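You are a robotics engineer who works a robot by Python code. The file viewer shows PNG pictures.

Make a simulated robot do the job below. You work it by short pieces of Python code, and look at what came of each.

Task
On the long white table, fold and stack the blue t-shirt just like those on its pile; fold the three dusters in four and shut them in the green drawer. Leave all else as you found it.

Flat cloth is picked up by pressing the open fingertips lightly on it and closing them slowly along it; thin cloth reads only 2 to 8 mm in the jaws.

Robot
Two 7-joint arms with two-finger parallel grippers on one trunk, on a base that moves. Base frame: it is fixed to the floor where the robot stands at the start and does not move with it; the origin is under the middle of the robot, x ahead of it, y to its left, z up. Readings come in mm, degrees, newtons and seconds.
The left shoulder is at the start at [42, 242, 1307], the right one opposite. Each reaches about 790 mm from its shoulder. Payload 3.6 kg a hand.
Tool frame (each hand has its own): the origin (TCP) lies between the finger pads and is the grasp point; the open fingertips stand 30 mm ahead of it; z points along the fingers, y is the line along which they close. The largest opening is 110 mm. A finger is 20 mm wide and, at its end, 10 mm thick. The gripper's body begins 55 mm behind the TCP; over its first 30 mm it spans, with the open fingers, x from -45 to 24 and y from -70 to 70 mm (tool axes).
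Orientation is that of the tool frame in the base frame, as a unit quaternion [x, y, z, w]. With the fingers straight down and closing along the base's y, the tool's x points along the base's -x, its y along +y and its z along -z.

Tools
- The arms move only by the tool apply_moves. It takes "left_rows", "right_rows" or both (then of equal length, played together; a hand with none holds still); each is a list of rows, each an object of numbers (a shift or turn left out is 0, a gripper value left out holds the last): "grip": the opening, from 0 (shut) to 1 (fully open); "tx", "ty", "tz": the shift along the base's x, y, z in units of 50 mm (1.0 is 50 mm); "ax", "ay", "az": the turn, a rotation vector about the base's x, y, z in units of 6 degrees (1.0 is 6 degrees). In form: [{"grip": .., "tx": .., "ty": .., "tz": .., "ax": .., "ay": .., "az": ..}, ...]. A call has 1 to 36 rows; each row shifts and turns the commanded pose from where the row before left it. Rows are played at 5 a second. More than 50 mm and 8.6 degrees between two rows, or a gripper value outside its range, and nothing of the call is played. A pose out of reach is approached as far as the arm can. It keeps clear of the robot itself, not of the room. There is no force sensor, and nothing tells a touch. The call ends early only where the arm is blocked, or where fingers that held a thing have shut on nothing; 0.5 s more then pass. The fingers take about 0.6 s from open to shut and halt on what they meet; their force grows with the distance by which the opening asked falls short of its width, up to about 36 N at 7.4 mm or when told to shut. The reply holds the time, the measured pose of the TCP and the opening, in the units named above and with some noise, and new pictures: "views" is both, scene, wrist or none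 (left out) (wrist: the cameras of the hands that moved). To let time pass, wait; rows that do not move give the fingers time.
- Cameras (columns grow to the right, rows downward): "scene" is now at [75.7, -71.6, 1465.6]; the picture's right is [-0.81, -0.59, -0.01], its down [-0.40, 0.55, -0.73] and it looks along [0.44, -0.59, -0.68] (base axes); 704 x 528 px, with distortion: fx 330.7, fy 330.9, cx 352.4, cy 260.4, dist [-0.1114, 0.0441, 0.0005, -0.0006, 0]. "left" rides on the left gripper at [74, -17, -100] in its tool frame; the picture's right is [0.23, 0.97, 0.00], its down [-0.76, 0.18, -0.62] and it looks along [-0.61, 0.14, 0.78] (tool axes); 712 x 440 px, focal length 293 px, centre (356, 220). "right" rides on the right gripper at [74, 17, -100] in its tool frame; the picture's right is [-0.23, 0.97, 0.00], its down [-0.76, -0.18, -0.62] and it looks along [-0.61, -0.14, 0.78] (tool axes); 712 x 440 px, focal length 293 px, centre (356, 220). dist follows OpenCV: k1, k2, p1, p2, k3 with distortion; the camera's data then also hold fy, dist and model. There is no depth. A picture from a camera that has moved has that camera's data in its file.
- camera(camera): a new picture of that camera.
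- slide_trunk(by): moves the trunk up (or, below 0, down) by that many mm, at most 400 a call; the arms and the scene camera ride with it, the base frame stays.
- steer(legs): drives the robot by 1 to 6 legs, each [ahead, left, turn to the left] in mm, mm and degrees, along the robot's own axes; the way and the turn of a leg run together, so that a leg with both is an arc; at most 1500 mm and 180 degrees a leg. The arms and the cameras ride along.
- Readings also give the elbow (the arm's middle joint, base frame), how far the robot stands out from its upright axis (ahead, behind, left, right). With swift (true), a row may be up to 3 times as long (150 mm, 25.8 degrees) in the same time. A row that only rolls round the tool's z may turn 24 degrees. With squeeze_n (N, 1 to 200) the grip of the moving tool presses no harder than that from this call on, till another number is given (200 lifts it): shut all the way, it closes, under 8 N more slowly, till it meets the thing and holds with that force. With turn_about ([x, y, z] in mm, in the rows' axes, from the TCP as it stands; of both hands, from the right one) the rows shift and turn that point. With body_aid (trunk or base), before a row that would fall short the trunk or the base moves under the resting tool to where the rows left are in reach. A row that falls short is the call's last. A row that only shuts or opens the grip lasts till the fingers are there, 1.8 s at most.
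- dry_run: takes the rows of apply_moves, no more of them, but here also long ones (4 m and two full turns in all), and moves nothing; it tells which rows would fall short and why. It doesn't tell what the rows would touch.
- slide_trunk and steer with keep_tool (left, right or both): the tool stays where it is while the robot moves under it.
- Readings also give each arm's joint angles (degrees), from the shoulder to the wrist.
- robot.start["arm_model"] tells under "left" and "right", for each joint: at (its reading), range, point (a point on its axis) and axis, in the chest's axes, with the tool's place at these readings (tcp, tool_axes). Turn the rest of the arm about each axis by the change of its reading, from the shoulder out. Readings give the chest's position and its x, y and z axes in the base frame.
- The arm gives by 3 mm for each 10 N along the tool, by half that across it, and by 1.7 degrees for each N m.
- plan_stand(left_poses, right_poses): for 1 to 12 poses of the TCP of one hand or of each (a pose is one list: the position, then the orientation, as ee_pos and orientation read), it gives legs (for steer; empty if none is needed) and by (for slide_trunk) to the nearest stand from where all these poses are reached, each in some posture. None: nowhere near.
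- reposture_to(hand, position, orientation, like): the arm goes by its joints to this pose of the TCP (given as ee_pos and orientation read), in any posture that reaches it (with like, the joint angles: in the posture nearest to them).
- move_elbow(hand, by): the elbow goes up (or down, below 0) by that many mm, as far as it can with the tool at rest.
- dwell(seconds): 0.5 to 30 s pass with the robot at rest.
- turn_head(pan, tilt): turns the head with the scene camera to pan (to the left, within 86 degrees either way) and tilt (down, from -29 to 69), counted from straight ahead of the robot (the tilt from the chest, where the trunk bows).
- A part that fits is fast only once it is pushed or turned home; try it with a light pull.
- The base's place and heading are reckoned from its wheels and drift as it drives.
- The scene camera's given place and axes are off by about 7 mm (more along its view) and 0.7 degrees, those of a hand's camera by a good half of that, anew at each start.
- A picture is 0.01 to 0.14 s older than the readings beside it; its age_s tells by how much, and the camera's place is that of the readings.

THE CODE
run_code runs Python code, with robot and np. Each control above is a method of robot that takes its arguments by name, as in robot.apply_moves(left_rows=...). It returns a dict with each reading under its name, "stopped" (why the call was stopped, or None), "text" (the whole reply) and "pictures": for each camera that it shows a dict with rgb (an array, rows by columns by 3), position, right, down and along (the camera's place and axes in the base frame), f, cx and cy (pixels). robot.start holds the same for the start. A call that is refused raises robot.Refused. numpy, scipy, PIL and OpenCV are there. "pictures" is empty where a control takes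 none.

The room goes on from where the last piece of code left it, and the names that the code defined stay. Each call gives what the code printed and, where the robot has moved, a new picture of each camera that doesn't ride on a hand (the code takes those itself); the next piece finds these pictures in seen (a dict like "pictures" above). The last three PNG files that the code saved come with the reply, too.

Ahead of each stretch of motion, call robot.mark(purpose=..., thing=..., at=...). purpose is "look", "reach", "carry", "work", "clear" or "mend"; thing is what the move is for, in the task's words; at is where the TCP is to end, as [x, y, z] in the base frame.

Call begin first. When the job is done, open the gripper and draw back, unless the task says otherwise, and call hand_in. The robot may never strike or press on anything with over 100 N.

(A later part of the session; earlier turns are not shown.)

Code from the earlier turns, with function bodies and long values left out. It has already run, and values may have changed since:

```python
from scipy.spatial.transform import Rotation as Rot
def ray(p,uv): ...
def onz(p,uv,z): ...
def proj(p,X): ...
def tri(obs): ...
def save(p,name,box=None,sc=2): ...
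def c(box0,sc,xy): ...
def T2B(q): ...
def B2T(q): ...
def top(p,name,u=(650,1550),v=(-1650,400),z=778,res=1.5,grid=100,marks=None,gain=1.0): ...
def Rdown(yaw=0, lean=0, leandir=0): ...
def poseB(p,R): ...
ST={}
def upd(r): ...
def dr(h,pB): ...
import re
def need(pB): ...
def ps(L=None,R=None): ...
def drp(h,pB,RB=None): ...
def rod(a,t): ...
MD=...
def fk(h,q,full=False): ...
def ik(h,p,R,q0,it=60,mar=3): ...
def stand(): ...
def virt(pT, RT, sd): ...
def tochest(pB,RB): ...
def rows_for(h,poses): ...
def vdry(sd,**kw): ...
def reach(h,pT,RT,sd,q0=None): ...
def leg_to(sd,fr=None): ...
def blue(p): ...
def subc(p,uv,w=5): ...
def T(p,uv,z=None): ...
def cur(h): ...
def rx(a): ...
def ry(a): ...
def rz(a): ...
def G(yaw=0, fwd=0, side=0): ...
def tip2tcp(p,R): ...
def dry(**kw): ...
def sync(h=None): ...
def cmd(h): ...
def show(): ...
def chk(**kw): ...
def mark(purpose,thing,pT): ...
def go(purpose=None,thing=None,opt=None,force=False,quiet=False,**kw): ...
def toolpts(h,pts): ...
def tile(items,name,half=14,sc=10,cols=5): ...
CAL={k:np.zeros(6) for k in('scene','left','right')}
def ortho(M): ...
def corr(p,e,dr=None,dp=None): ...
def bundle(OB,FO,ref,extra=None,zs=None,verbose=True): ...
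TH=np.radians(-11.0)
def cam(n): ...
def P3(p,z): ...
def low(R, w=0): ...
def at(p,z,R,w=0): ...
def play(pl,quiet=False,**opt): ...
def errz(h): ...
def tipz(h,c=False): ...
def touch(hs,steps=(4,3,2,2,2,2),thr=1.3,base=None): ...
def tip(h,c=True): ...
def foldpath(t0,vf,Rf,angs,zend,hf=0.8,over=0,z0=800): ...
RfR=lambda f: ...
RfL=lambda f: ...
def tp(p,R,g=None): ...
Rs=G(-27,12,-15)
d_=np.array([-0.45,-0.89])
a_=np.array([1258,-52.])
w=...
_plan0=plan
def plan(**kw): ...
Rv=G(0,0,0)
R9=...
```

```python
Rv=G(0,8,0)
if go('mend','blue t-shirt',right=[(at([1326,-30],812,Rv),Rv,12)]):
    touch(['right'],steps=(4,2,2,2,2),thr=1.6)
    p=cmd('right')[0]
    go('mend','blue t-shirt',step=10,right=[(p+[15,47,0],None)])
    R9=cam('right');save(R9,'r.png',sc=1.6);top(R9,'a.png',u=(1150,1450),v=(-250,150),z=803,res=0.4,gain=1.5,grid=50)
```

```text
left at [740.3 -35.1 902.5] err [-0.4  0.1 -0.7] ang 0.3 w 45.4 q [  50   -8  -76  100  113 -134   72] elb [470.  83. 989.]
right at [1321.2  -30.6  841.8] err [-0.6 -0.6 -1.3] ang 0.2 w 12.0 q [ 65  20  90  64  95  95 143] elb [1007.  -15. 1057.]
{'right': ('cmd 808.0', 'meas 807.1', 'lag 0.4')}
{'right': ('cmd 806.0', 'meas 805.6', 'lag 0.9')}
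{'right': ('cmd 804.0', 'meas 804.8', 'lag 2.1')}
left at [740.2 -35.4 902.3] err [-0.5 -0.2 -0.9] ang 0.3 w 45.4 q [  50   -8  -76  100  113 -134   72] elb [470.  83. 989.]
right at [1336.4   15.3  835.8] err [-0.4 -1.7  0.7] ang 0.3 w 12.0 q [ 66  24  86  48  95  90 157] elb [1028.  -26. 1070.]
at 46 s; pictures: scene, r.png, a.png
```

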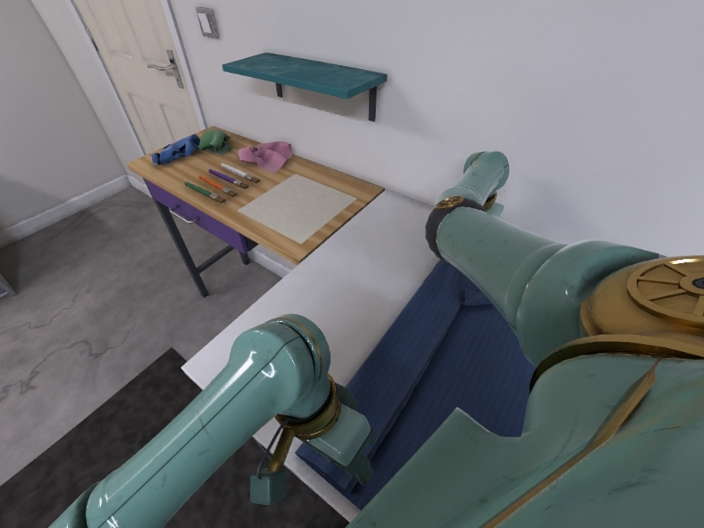

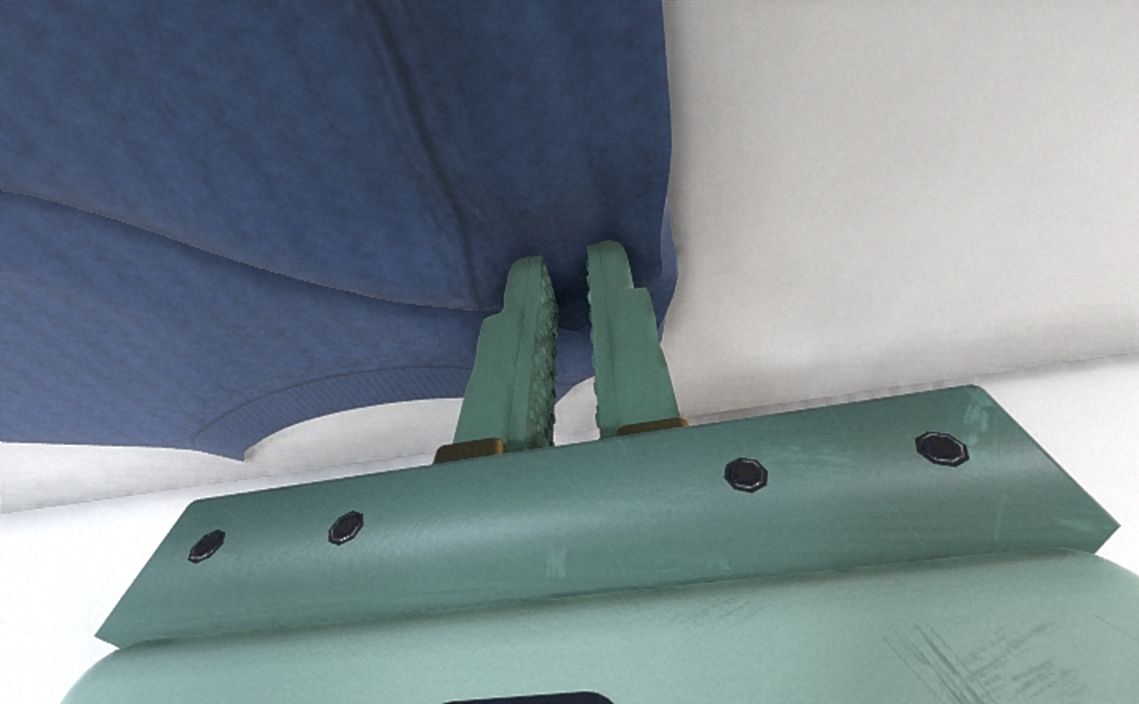

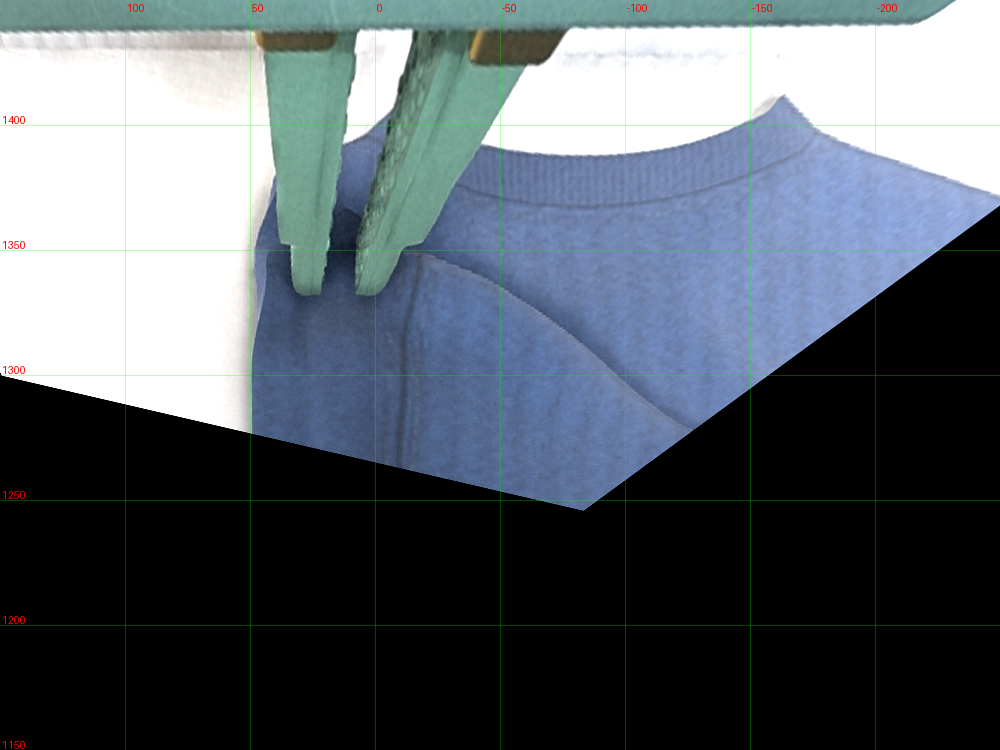

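```python
def RF(p,sd=None):
    sd=stand() if sd is None else sd
    return np.r_[sd[:2],0]+rz(sd[2]).apply(np.array(p,float))
hd=stand()[2]
p=cmd('right')[0];q_=cmd('left')[0]
w=dict(right=[(p+[-5,0,50],None,30),(RF([430,-420,975]),G(25,5),34),(RF([400,-230,975]),G(hd+25),34)],
       left=[(q_+[0,35,30],G(10,0,-10)),(RF([370,80,960]),G(30),34),(RF([420,260,975]),G(hd),34)])
print(chk(**w))
L=[poseB([1238,-425,830],G(-32,25)),poseB([1245,-240,900],G(0,30,-15)),poseB([1245,-90,830],G(30,25,-35))]
R=[poseB([738,-315,830],G(0)),poseB([738,-185,840],G(0))]
print(ps(L,R))
for uu in (1300,1340,1380):
  for vv in (-100,-300):
    print(uu,vv,ps([poseB([uu,vv,830],G(-30,10))],None))
```

```text
('right hand would fall short: row 17, 18, 19, 20, 21, 22 (row 17: joint 2, 3 at its end (1 is at the shoulder); short by 17.0 mm and 7.0 degrees; another posture of the arm reaches the last pose; with body_aid the robot looks for a place from which the rows are in reach)', 22)
None
1300 -100 None
1300 -300 None
1340 -100 None
1340 -300 None
1380 -100 None
1380 -300 None
at 46 s; pictures: scene
```

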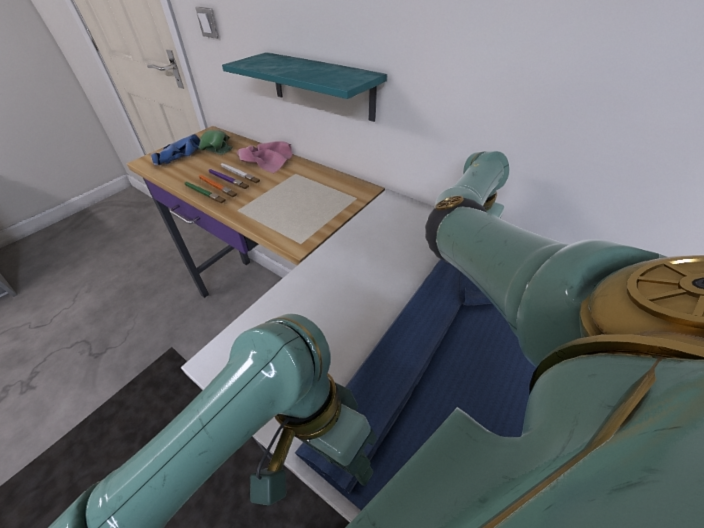

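```python
rng=np.random.default_rng(0)
def elb(h,q): 
    C=np.array(ST['chest axes']);return C.T@fk(h,q,True)[2][3]+np.array(ST['chest position'])
def sols(h,pT,RT,sd=None,n=40):
    sd=stand() if sd is None else sd
    p,R=tochest(*virt(pT,RT,sd));m=MD[h];out=[]
    for i in range(n):
        q0=np.array([rng.uniform(0,80),rng.uniform(0,50),rng.uniform(-80,40),rng.uniform(40,120),rng.uniform(-160,160),rng.choice([-1,1])*rng.uniform(60,150),rng.uniform(-160,160)])
        q,e=ik(h,p,R,q0)
        if e<1: out.append((round(float(np.min(np.r_[q-m['rg'][:,0],m['rg'][:,1]-q]))),np.round(q).astype(int).tolist(),round(elb(h,q)[2])))
    return sorted(out,reverse=True)
sd2=np.array([573,25,-77.])
for nm,h,p,R in(('far start','left',[1230,-420,835],G(-32,25)),('far end','left',[1230,-90,840],G(32,25,-35)),('near start','right',[738,-315,830],G(0)),('near end','right',[738,-190,840],G(0))):
    o=sols(h,p,R,sd2)
    print(nm,'\n  +',[x for x in o if x[1][5]>0][:4],'\n  -',[x for x in o if x[1][5]<0][:4])
sd3=np.array([480,-97,0.])
for nm,h,p,R in(('front','left',[760,20,830],G(0)),('front yaw90','left',[760,20,830],G(90)),('front yaw-90','left',[760,20,830],G(-90)),('far','left',[1050,20,830],G(0,10))):
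    o=sols(h,p,R,sd3)
    print(nm,'\n  +',[x for x in o if x[1][5]>0][:3],'\n  -',[x for x in o if x[1][5]<0][:3])
```

```text
far start 
  + [(16, [53, 4, 50, 61, 125, 83, 156], 1005), (14, [51, 7, 44, 61, 129, 86, 158], 998), (14, [51, 6, 45, 61, 128, 85, 158], 999), (13, [50, 7, 43, 61, 130, 86, 159], 997)] 
  - [(59, [61, 54, -66, 61, 72, -70, 78], 1094), (59, [53, 51, -50, 61, 66, -75, 75], 1071), (59, [48, 48, -38, 61, 61, -79, 73], 1054), (59, [45, 44, -28, 61, 56, -83, 70], 1037)]
far end 
  + [(14, [54, -6, 107, 116, 150, 84, 152], 987), (9, [44, -8, 98, 116, 152, 86, 163], 954), (6, [-41, 116, -35, 116, 158, 60, 36], 1269), (5, [-37, 113, -36, 116, 159, 59, 32], 1268)] 
  - [(28, [-16, 12, 49, 116, 33, -79, 104], 926), (28, [-20, 16, 46, 116, 33, -78, 110], 939), (28, [-27, 22, 42, 116, 33, -75, 119], 963), (28, [-35, 31, 37, 116, 33, -72, 132], 1003)]
near start 
  + [(11, [68, -2, -93, 87, -152, 104, 161], 1053), (11, [68, -2, -94, 87, -152, 104, 161], 1054), (7, [72, -2, -98, 87, -145, 99, 165], 1072), (7, [72, -2, -98, 87, -146, 99, 165], 1071)] 
  - [(18, [46, -5, -69, 87, 82, -132, 45], 972), (17, [45, -6, -68, 87, 82, -132, 45], 971), (15, [40, -8, -63, 87, 78, -137, 43], 958), (15, [39, -8, -62, 87, 78, -138, 43], 957)]
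near end 
  + [(10, [38, -9, -80, 100, 154, 144, 136], 950), (9, [29, -11, -73, 100, 132, 155, 117], 931), (8, [85, -15, -115, 100, -131, 84, -161], 1131), (3, [94, -20, -122, 100, -119, 71, -153], 1176)] 
  - [(15, [52, -8, -91, 100, 91, -127, 71], 991), (14, [36, -9, -78, 100, 87, -148, 71], 944), (9, [29, -11, -73, 100, 85, -155, 70], 932), (3, [23, -13, -68, 100, 81, -161, 67], 924)]
front 
  + [(5, [27, 31, -61, 131, 159, 141, -161], 948), (4, [28, 31, -61, 130, 160, 140, -161], 949), (4, [-9, -14, -20, 131, 89, 160, 116], 914)] 
  - [(13, [20, 27, -54, 131, 89, -149, 127], 930), (11, [18, 25, -51, 131, 90, -153, 127], 924), (6, [-10, -17, -19, 131, 42, -155, 69], 920)]
front yaw90 
  + [(12, [80, 32, -116, 131, -152, 90, -10], 1110), (9, [16, 24, -49, 131, 138, 155, -95], 921), (9, [16, 24, -49, 131, 138, 155, -95], 920)] 
  - [(13, [33, 33, -67, 131, 87, -134, -142], 965), (13, [22, 28, -56, 131, 89, -146, -143], 936), (9, [16, 24, -49, 131, 90, -155, -143], 921)]
front yaw-90 
  + [(8, [102, 16, -139, 130, -139, 61, -163], 1208), (7, [74, 34, -110, 130, -156, 95, 165], 1090), (5, [105, 13, -142, 130, -138, 57, -158], 1222)] 
  - [(14, [53, 37, -88, 130, 85, -115, 40], 1020), (14, [48, 37, -83, 130, 85, -119, 39], 1007), (14, [42, 36, -77, 130, 86, -125, 39], 990)]
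far 
  + [(30, [82, 21, -101, 74, -131, 77, -142], 1119), (15, [70, 21, -81, 74, -149, 90, -152], 1072), (12, [69, 21, -79, 74, -152, 92, -153], 1067)] 
  - [(41, [59, 18, -62, 74, 75, -102, 79], 1029), (35, [51, 12, -46, 74, 67, -111, 75], 996), (30, [47, 7, -37, 74, 60, -115, 71], 981)]
at 46 s; pictures: none, as the robot has not moved
```

```python
p=cmd('right')[0];q_=cmd('left')[0]
w=dict(right=[(p+[-5,0,50],None,30),([1200,20,950],G(5,10),34),([1080,30,980],G(10,20),34)],
       left=[(q_+[0,35,20],G(10,0,-10)),(RF([370,100,950]),G(25),34),(RF([420,300,965]),G(45,5),34)])
mark('clear','blue t-shirt',[1080,30,980])
go(**w)
def fkT(h,q):
    C=np.array(ST['chest axes']);x,R,P,A=fk(h,q,True);f=lambda y:B2T(y@C+np.array(ST['chest position']))
    return f(x),rz(-np.degrees(TH))*Rot.from_matrix(ortho(C.T@R)),f(P)
tgtR=RF([420,-150,965]);RtR=G(hd+50,5)
o=[x for x in sols('right',tgtR,RtR) if x[1][5]<0];print(tgtR,o[:5])
q0=np.array(ST['right_joint angles']);q1=np.array(o[0][1])
for f in np.linspace(0,1,9):
    x,R,P=fkT('right',q0+(q1-q0)*f);print(round(f,2),x,R.apply([0,0,10]),P[3])
```

```text
left at [376.7 254.1 963.7] err [-0.6 -0.4 -1.3] ang 0.3 w 35.5 q [  47   58  -40  119  113 -124   59] elb [ 133.   81. 1085.]
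right at [1079.4   29.6  978.9] err [-0.6 -0.4 -1.1] ang 0.2 w 33.0 q [ 49 -23  51 130  76 134 119] elb [ 771.    9. 1000.]
[815.5 151.7 965. ] [(23, [93, 44, -96, 121, 109, -96, 57], 1187), (23, [91, 44, -93, 121, 109, -97, 57], 1180), (23, [59, 37, -55, 121, 117, -137, 72], 1056), (23, [59, 37, -55, 121, 117, -137, 71], 1056), (23, [57, 36, -53, 121, 118, -141, 73], 1048)]
0.0 [1081.8   39.9  973.3] [ 3.4  0.5 -9.4] [773.   20.5 997.1]
0.12 [1153.4   56.9 1143.7] [ 8.5 -0.1 -5.3] [ 816.8   42.1 1015.7]
0.25 [1128.6   65.3 1348.8] [ 9.8 -0.4  1.7] [ 858.2   56.9 1039.3]
0.38 [ 989.2   68.9 1507.4] [ 5.9 -0.6  8.1] [ 897.6   64.6 1065.5]
0.5 [ 788.4   82.8 1543.5] [-1.5 -0.3  9.9] [ 935.3   64.9 1092.6]
0.62 [ 624.   116.1 1440.9] [-7.9  0.7  6. ] [ 971.8   57.6 1119.1]
0.75 [ 575.7  156.  1255. ] [-9.8  1.9 -1.1] [1007.1   42.3 1144. ]
0.88 [ 657.6  173.7 1073.2] [-6.4  2.1 -7.4] [1040.9   18.9 1166.5]
1.0 [819.  149.2 960.8] [ -0.4   0.6 -10. ] [1071.9  -12.6 1185.4]
at 49 s; pictures: scene
```

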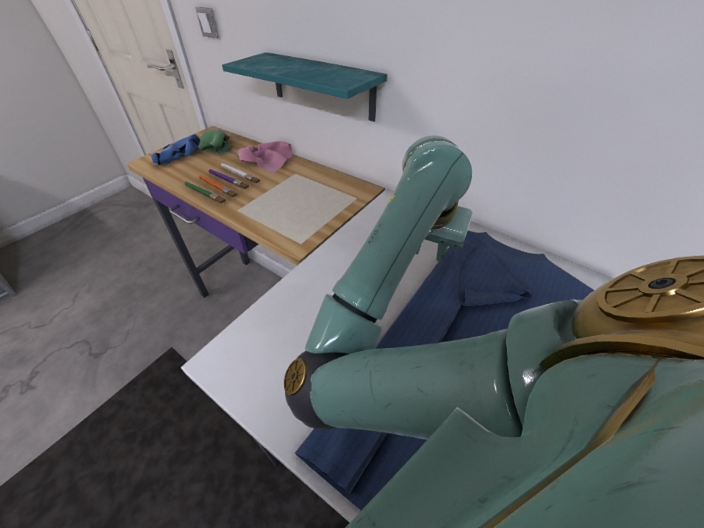

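```python
top(cam('scene'),'a.png',u=(650,1500),v=(-450,350),z=803,res=1,gain=1.5)
def repo(h,pT,RT,like=None):
    pz=poseB(pT,RT);kw=dict(hand=h,position=pz[:3],orientation=pz[3:])
    if like is not None: kw['like']=[float(x) for x in like]
    try:
        r=upd(robot.reposture_to(**kw));sync();print([l for l in r['text'].split('\n') if not re.match(r'(time|left_|right_|trunk travel|robot x|stands out|chest|head)',l)],r['stopped']);show();return True
    except robot.Refused as e: print('refused',e);return False
tgtR=RF([460,-120,960]);RtR=G(hd+50,5)
o=[x for x in sols('right',tgtR,RtR) if x[1][5]<0 and x[2]<1100];print(tgtR,o[:5])
mark('reach','blue t-shirt',tgtR)
repo('right',tgtR,RtR,o[0][1])
```

```text
[795.5 197.5 960. ] [(31, [63, 30, -59, 110, 113, -133, 66], 1062), (26, [61, 28, -55, 110, 114, -138, 67], 1051), (24, [60, 28, -54, 110, 114, -140, 68], 1047), (19, [58, 26, -51, 110, 116, -145, 71], 1035), (18, [57, 26, -50, 110, 116, -146, 71], 1033)]
[] None
left at [376.8 254.5 963.7] err [0. 0. 0.] ang 0.0 w 35.5 q [  47   58  -40  120  113 -124   59] elb [ 133.   81. 1085.]
right at [796.  197.2 960.3] err [0. 0. 0.] ang 0.0 w 33.0 q [  66   30  -61  107  111 -128   61] elb [1011.   -7. 1072.]
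at 56 s; pictures: scene, a.png
```

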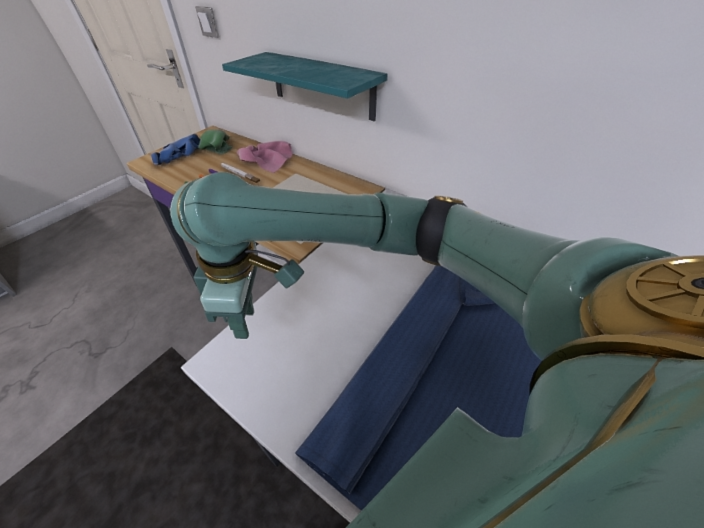

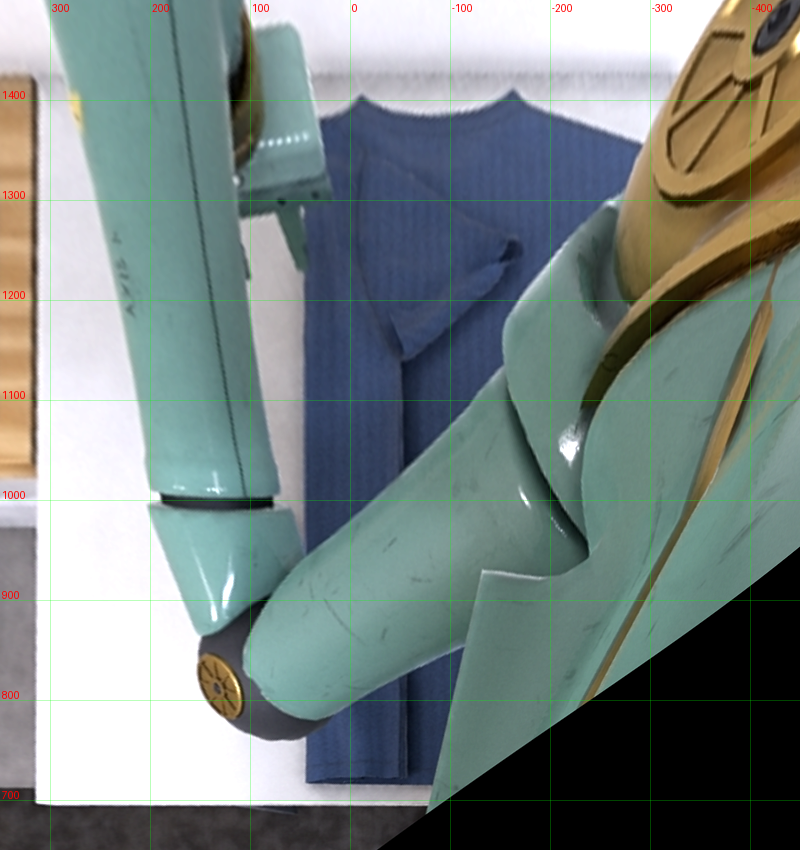

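```python
def drive(sd,purpose,thing,**kw):
    lg=leg_to(sd);hand=RF(rz(-stand()[2]).apply(cur('right')[0]-np.r_[stand()[:2],0]),np.array(sd,float));mark(purpose,thing,hand)
    r=upd(robot.steer(legs=[lg],**kw));sync()
    print([l for l in r['text'].split('\n') if not re.match(r'(time|left_|right_|trunk travel|robot x|chest|head)',l)],r['stopped'],'stand',stand())
    return corr(r['pictures']['scene'],CAL['scene'])
def head(pan,tilt,thing):
    mark('look',thing,cur('right')[0]);r=upd(robot.turn_head(pan=pan,tilt=tilt));return corr(r['pictures']['scene'],CAL['scene'])
Sx=drive((565,-75,-15),'reach','blue t-shirt')
top(Sx,'a.png',u=(650,1500),v=(-1100,100),z=803,res=1,gain=1.5)
L=[poseB([1238,-425,830],G(-32,25)),poseB([1245,-240,900],G(0,30,-15)),poseB([1245,-90,830],G(30,25,-35))]
R=[poseB([738,-315,830],G(0)),poseB([738,-185,840],G(0))]
print(ps(L,R))
for uu in (1300,1340,1380):
  for vv in (-100,100):
    print(uu,vv,ps([poseB([uu,vv,830],G(-30,10))],None))
```

```text
['stands out: [520.0, 310.0, 580.0, 450.0]'] None stand [562.5 -75.9 -16.5]
None
1300 -100 (array([ 613., -169.]), -46, 0.0)
1300 100 (array([563., -76.]), -16, -300.0)
1340 -100 (array([ 613., -169.]), -46, 0.0)
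1340 100 (array([563., -76.]), -16, -300.0)
1380 -100 (array([ 613., -169.]), -46, 0.0)
1380 100 (array([563., -76.]), -16, -300.0)
at 60 s; pictures: scene, a.png
```

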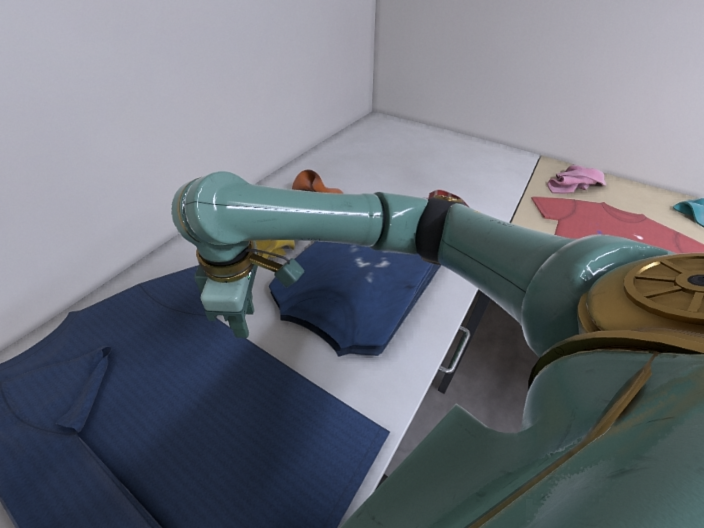

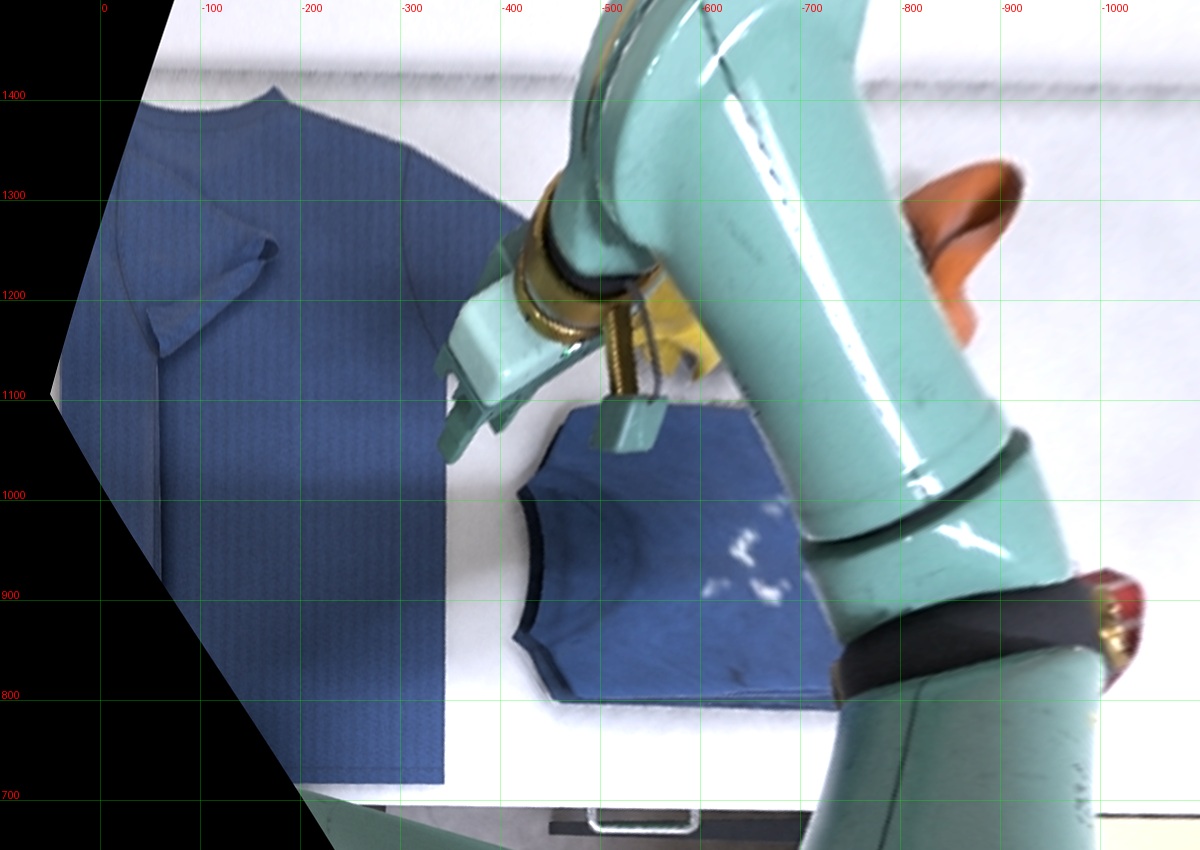

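```python
for sd in [(584,-4,-61.5),(584,-4,-76.5),(584,-4,-91.5),(605,68,-76.5),(534,89,-76.5),(573,25,-77)]:
    o=[]
    for h,p,R in(('left',[1238,-425,830],G(-32,25)),('left',[1245,-90,830],G(30,25,-35)),('right',[738,-315,830],G(0)),('right',[738,-185,840],G(0)),('right',[738,-185,840],G(0,0,15))):
        t=vdry(sd,**{h:[(p,R)]});o.append('ok' if 'every' in t else ('P' if 'another posture' in t else t[40:110]))
    print(sd,o)
print('far only',ps(L,None),ps(L[:1],None))
print('near lean',ps(L,[poseB([738,-315,830],G(0)),poseB([738,-190,840],G(0,0,15))]))
print('near start only',ps(L,[poseB([738,-315,830],G(0))]))
for vv in (-260,-240,-220,-200): print(vv,ps(L,[poseB([738,vv,830],G(0))]))
```

```text
(584, -4, -61.5) ['ok', 'ok', 'ok', "1: the arm would meet the robot's body; short by 6.0 mm and 0.0 degree", 'ok']
(584, -4, -76.5) ['ok', 'ok', 'ok', 'ok', 'ok']
(584, -4, -91.5) ['ok', 'ok', 'ok', 'ok', 'ok']
(605, 68, -76.5) ['ok', 'ok', 'ok', 'ok', 'ok']
(534, 89, -76.5) [': the arm is stretched; short by 38.0 mm and 8.0 degrees; the last pos', 'ok', 'ok', 'ok', 'ok']
(573, 25, -77) ['ok', 'ok', 'ok', 'ok', 'ok']
far only (array([ 592., -241.]), -46, 0.0) (array([ 592., -241.]), -46, 0.0)
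near lean (array([584.,  -4.]), -76, 0.0)
near start only (array([ 541., -148.]), -76, 0.0)
-260 (array([563., -76.]), -76, 0.0)
-240 (array([563., -76.]), -76, 0.0)
-220 (array([584.,  -4.]), -76, 0.0)
-200 (array([584.,  -4.]), -76, 0.0)
at 60 s; pictures: scene
```

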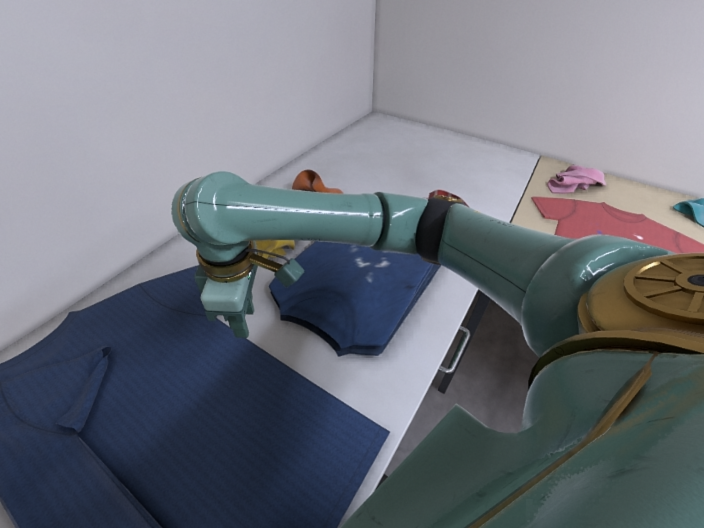

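```python
Sx=drive((578,-2,-76),'reach','blue t-shirt')
Sx=head(38,45,'blue t-shirt')
top(Sx,'a.png',u=(650,1500),v=(-1000,100),z=800,res=1,gain=1.3)
La=cam('left');Ra=cam('right');save(La,'l.png',sc=1.6);save(Ra,'r.png',sc=1.6)
```

```text
['stands out: [520.0, 320.0, 580.0, 450.0]'] None stand [579.   -2.8 -75.1]
at 65 s; pictures: scene, a.png, l.png, r.png
```

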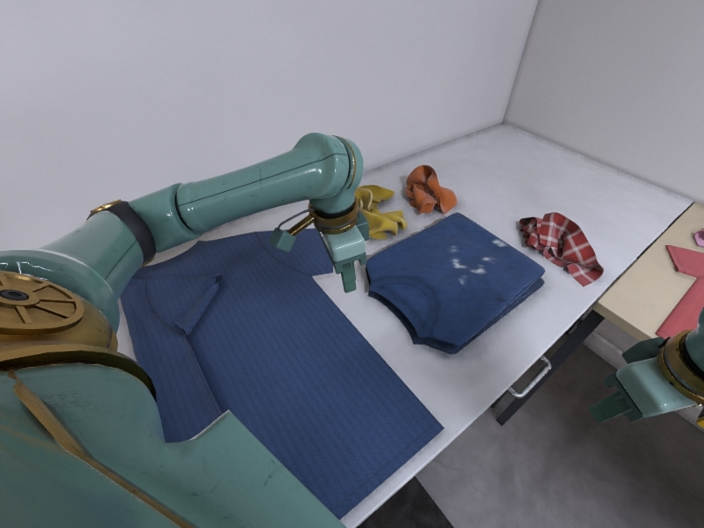

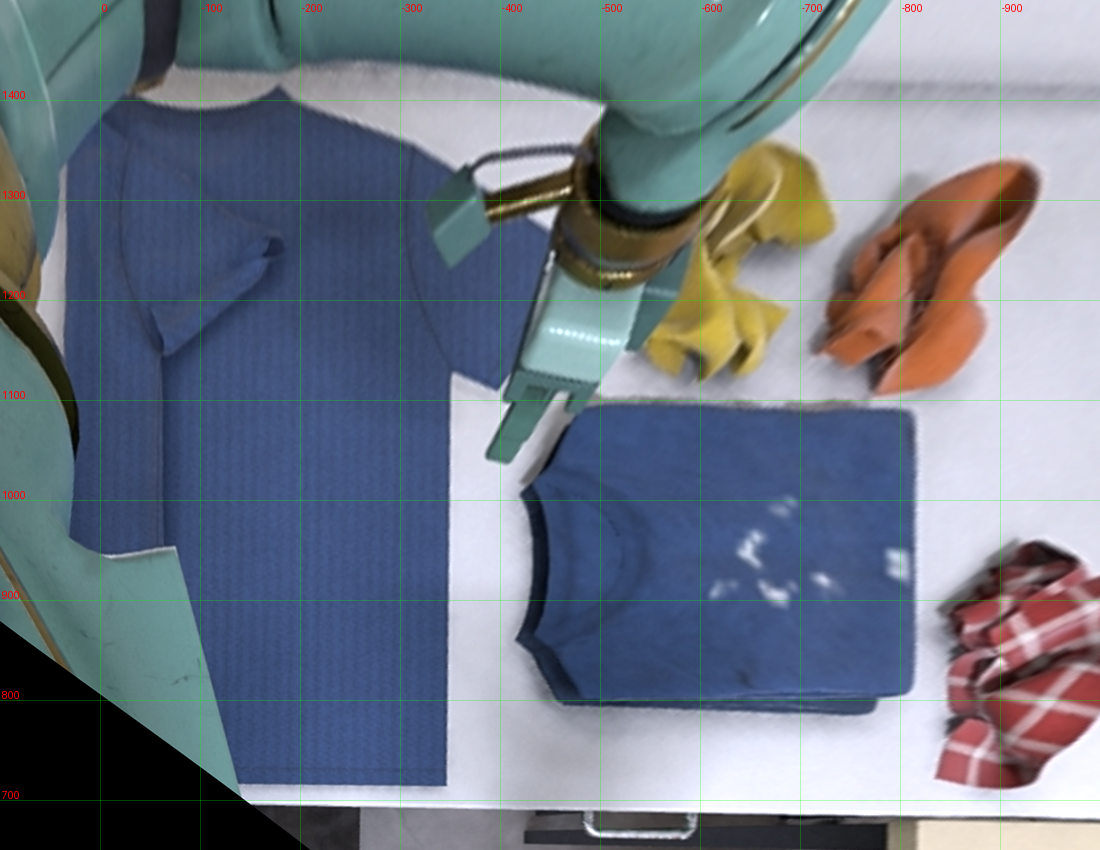

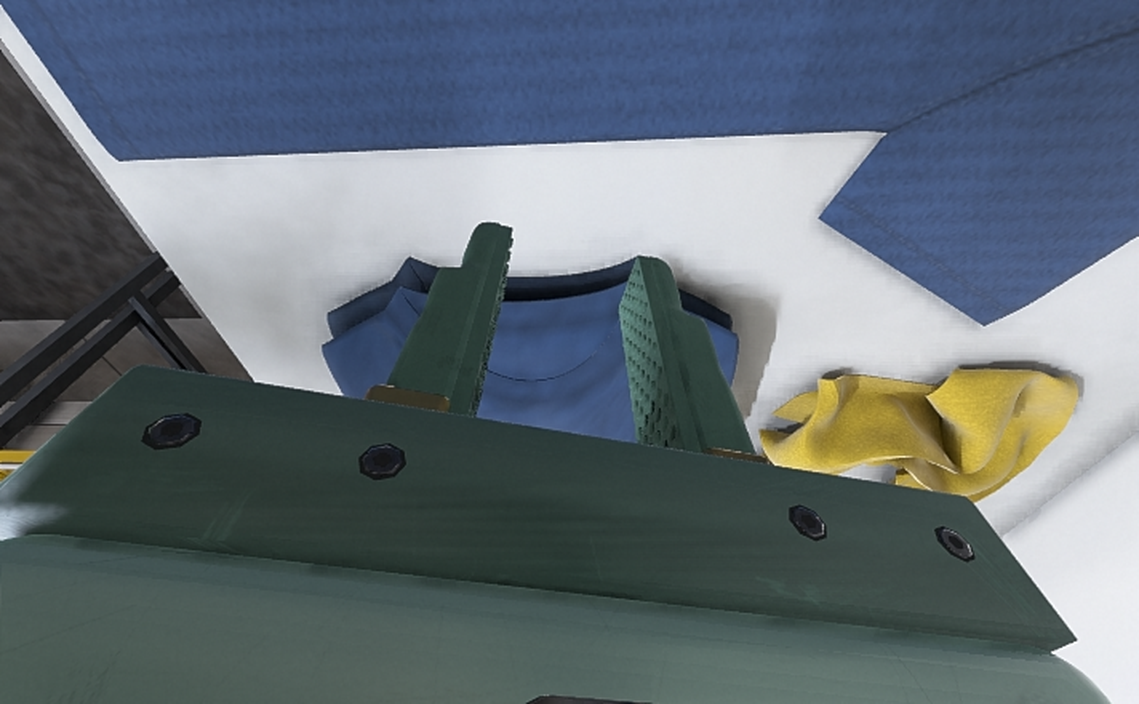

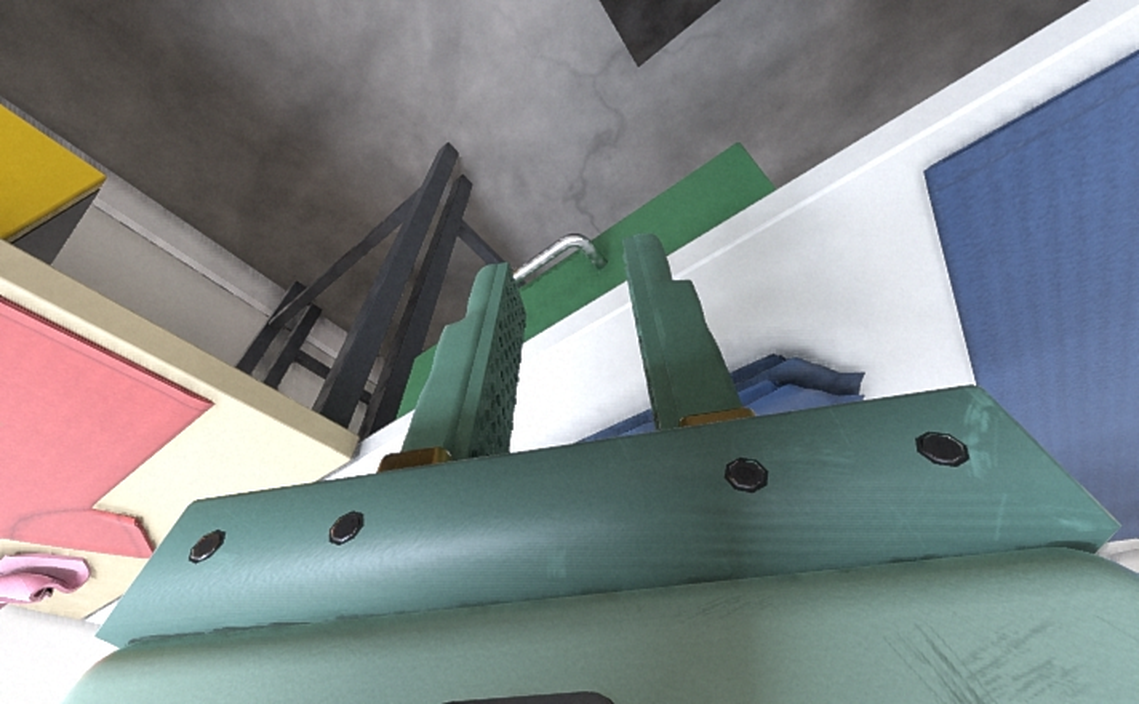

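```python
SA=Sx
def px(x,y,sc=1.6): return ((x+.5)/sc-.5,(y+.5)/sc-.5)
hemR=T(Ra,subc(Ra,px(923,171),4));print('hem R',hemR,'L',T(La,subc(La,px(118,161),4)),'S',T(SA,subc(SA,(443,428),3)))
tipR=T(La,subc(La,px(984,325),4));lowR=T(La,subc(La,px(818,217),4));pitR=T(La,subc(La,px(887,132),4));print(tipR,lowR,pitR,'S',T(SA,subc(SA,(311,277),3)))
save(SA,'a.png',(350,150,640,440),4.5)
top(SA,'b.png',u=(730,1130),v=(-850,-350),z=835,res=0.4,gain=1.4,grid=50)
```

```text
hem R [ 721.2 -341.6  799. ] L [ 719.3 -343.8  799. ] S [ 714.8 -346.7  799. ]
[1249.7 -490.6  799. ] [1111.8 -400.5  799. ] [1133.2 -354.4  799. ] S [1128.7 -352.1  799. ]
at 65 s; pictures: a.png, b.png
```

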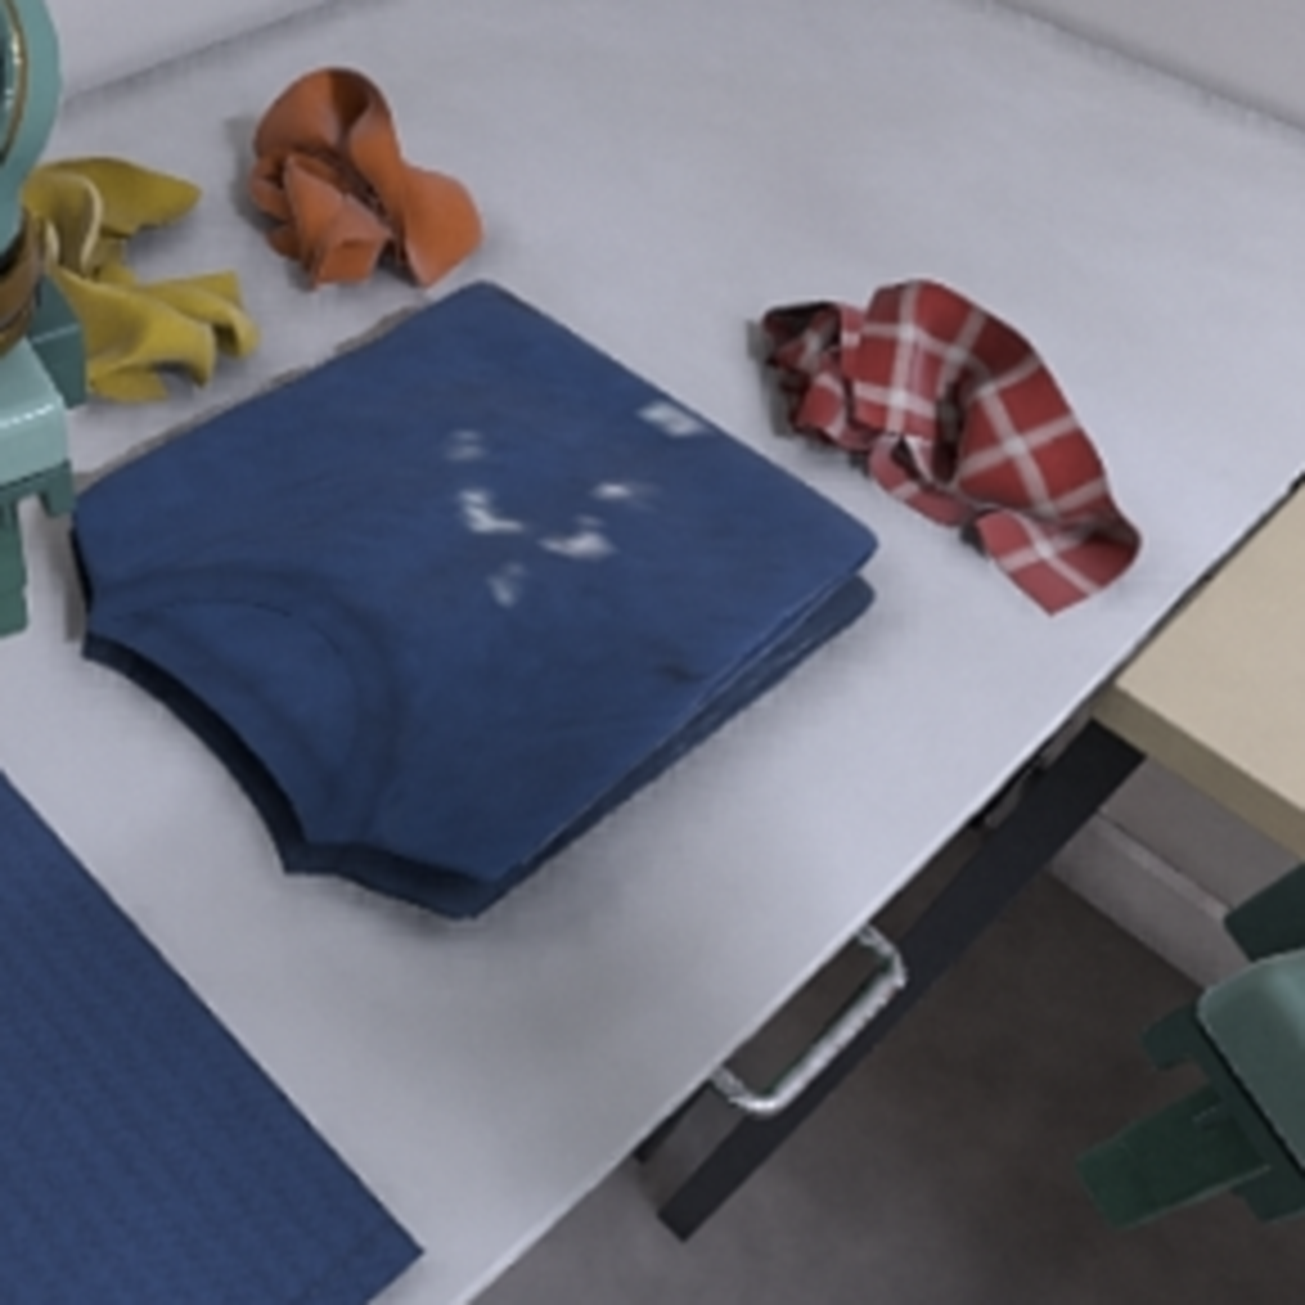

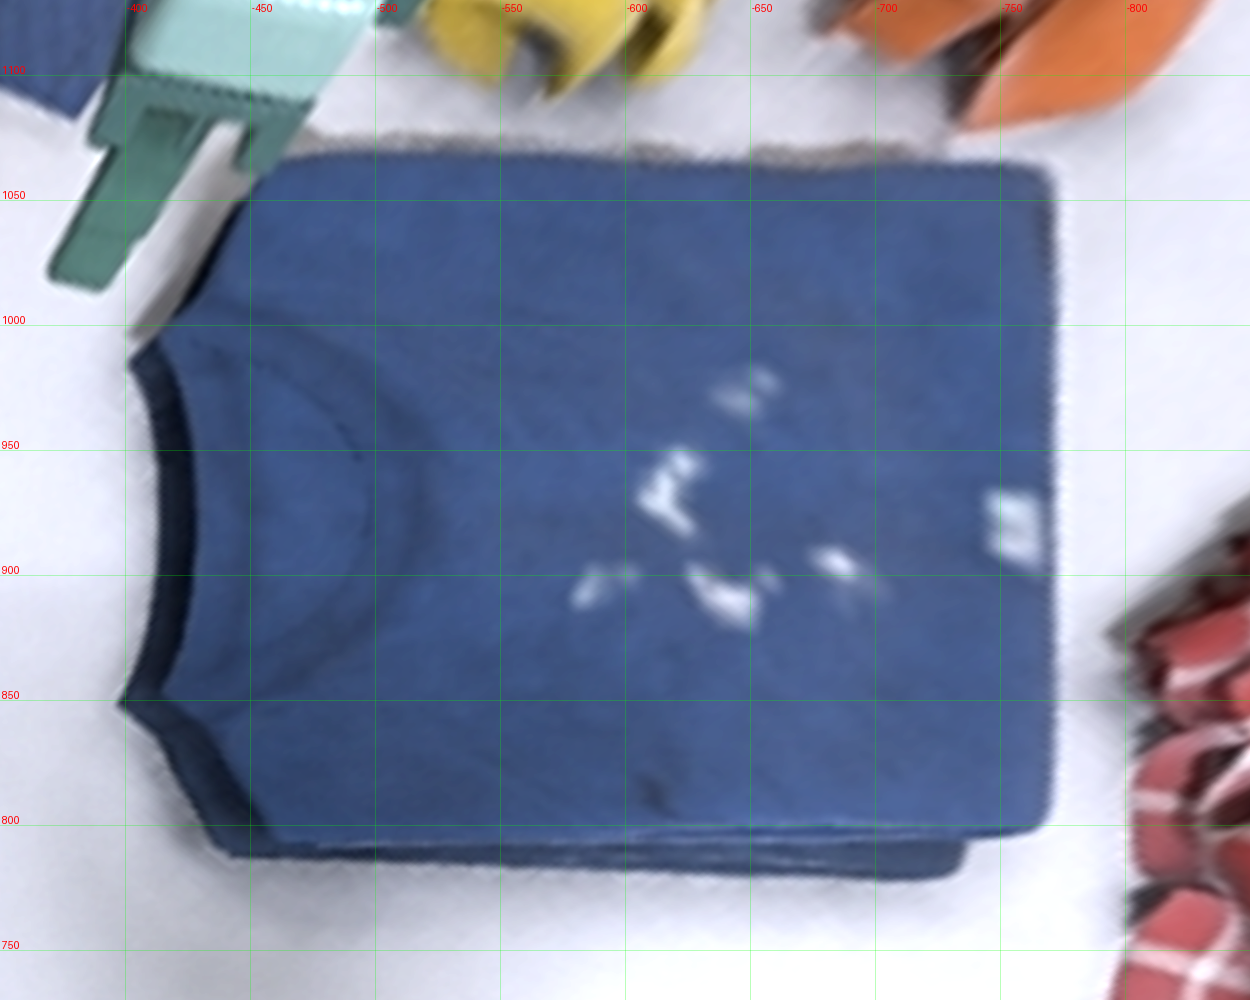

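```python
hemR=np.array([720.5,-342.5]);tipR=np.array([1249,-489.]);lowR=np.array([1111.5,-400.])
e_=tipR-lowR;e_/=np.linalg.norm(e_);yawS=np.degrees(np.arctan2(e_[1],e_[0]));n_=np.array([e_[1],-e_[0]]);print(yawS,n_*10)
OPEN=36
gN=hemR+[22,7+OPEN/2];gF=tipR-30*e_-(7+OPEN/2)*n_
RN=G(0);RFa=G(yawS,25)
for sl in (0,10,20):
    print(sl,dry(right=[(at(gN,810,RN),RN),tp([742,-167,812],G(0,0,sl))])[:120])
go('reach','blue t-shirt',left=[(at(gF+[-30,15],880,RFa),RFa,OPEN),(at(gF,812,RFa),RFa,OPEN)],right=[(at(gN+[-15,-10],875,RN),RN,OPEN),(at(gN,812,RN),RN,OPEN)])
La=cam('left');Ra=cam('right');save(La,'l.png',(180,40,540,280),3);save(Ra,'r.png',(180,40,540,280),3)
```

```text
-32.91388091169271 [-5.4 -8.4]
Traceback (most recent call last):
  File "code53", line 8, in <module>
    print(sl,dry(right=[(at(gN,810,RN),RN),tp([742,-167,812],G(0,0,sl))])[:120])
             ~~~^^^^^^^^^^^^^^^^^^^^^^^^^^^^^^^^^^^^^^^^^^^^^^^^^^^^^^^^^
  File "code24", line 16, in dry
    def dry(**kw): return vdry(stand(),**kw)
                          ~~~~^^^^^^^^^^^^^^
  File "code17", line 43, in vdry
    return robot.dry_run(**{h+'_rows':rows_for(h,[virt(p,R,sd) for p,R in ps_]) for h,ps_ in kw.items()})['text']
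                                                                   ^^^
ValueError: too many values to unpack (expected 2)
at 65 s; pictures: none, as the robot has not moved
```

```python
def vdry(sd,**kw):
    return robot.dry_run(**{h+'_rows':rows_for(h,[virt(x[0],x[1],sd) for x in ps_]) for h,ps_ in kw.items()})['text']
for sl in (0,10,20):
    print(sl,dry(right=[(at(gN,810,RN),RN),tp([742,-167,812],G(0,0,sl))])[:120])
go('reach','blue t-shirt',left=[(at(gF+[-30,15],880,RFa),RFa,OPEN),(at(gF,812,RFa),RFa,OPEN)],right=[(at(gN+[-15,-10],875,RN),RN,OPEN),(at(gN,812,RN),RN,OPEN)])
La=cam('left');Ra=cam('right');save(La,'l.png',(180,40,540,280),3);save(Ra,'r.png',(180,40,540,280),3)
```

```text
0 right hand would fall short: row 2 (row 2: the arm would meet the robot's body; short by 9.0 mm and 0.0 degrees; the las
10 every row is in reach
20 every row is in reach
left at [1227.2 -445.   843.3] err [ 0.4 -0.2 -0.1] ang 0.2 w 35.5 q [ 49  42 -34  59  58 -82  70] elb [1066. -129. 1045.]
right at [ 742.7 -316.8  842.4] err [0.2 0.7 0.4] ang 0.3 w 36.0 q [  54   -2  -78   91   90 -125   53] elb [ 455. -338.  997.]
at 68 s; pictures: scene, l.png, r.png
```

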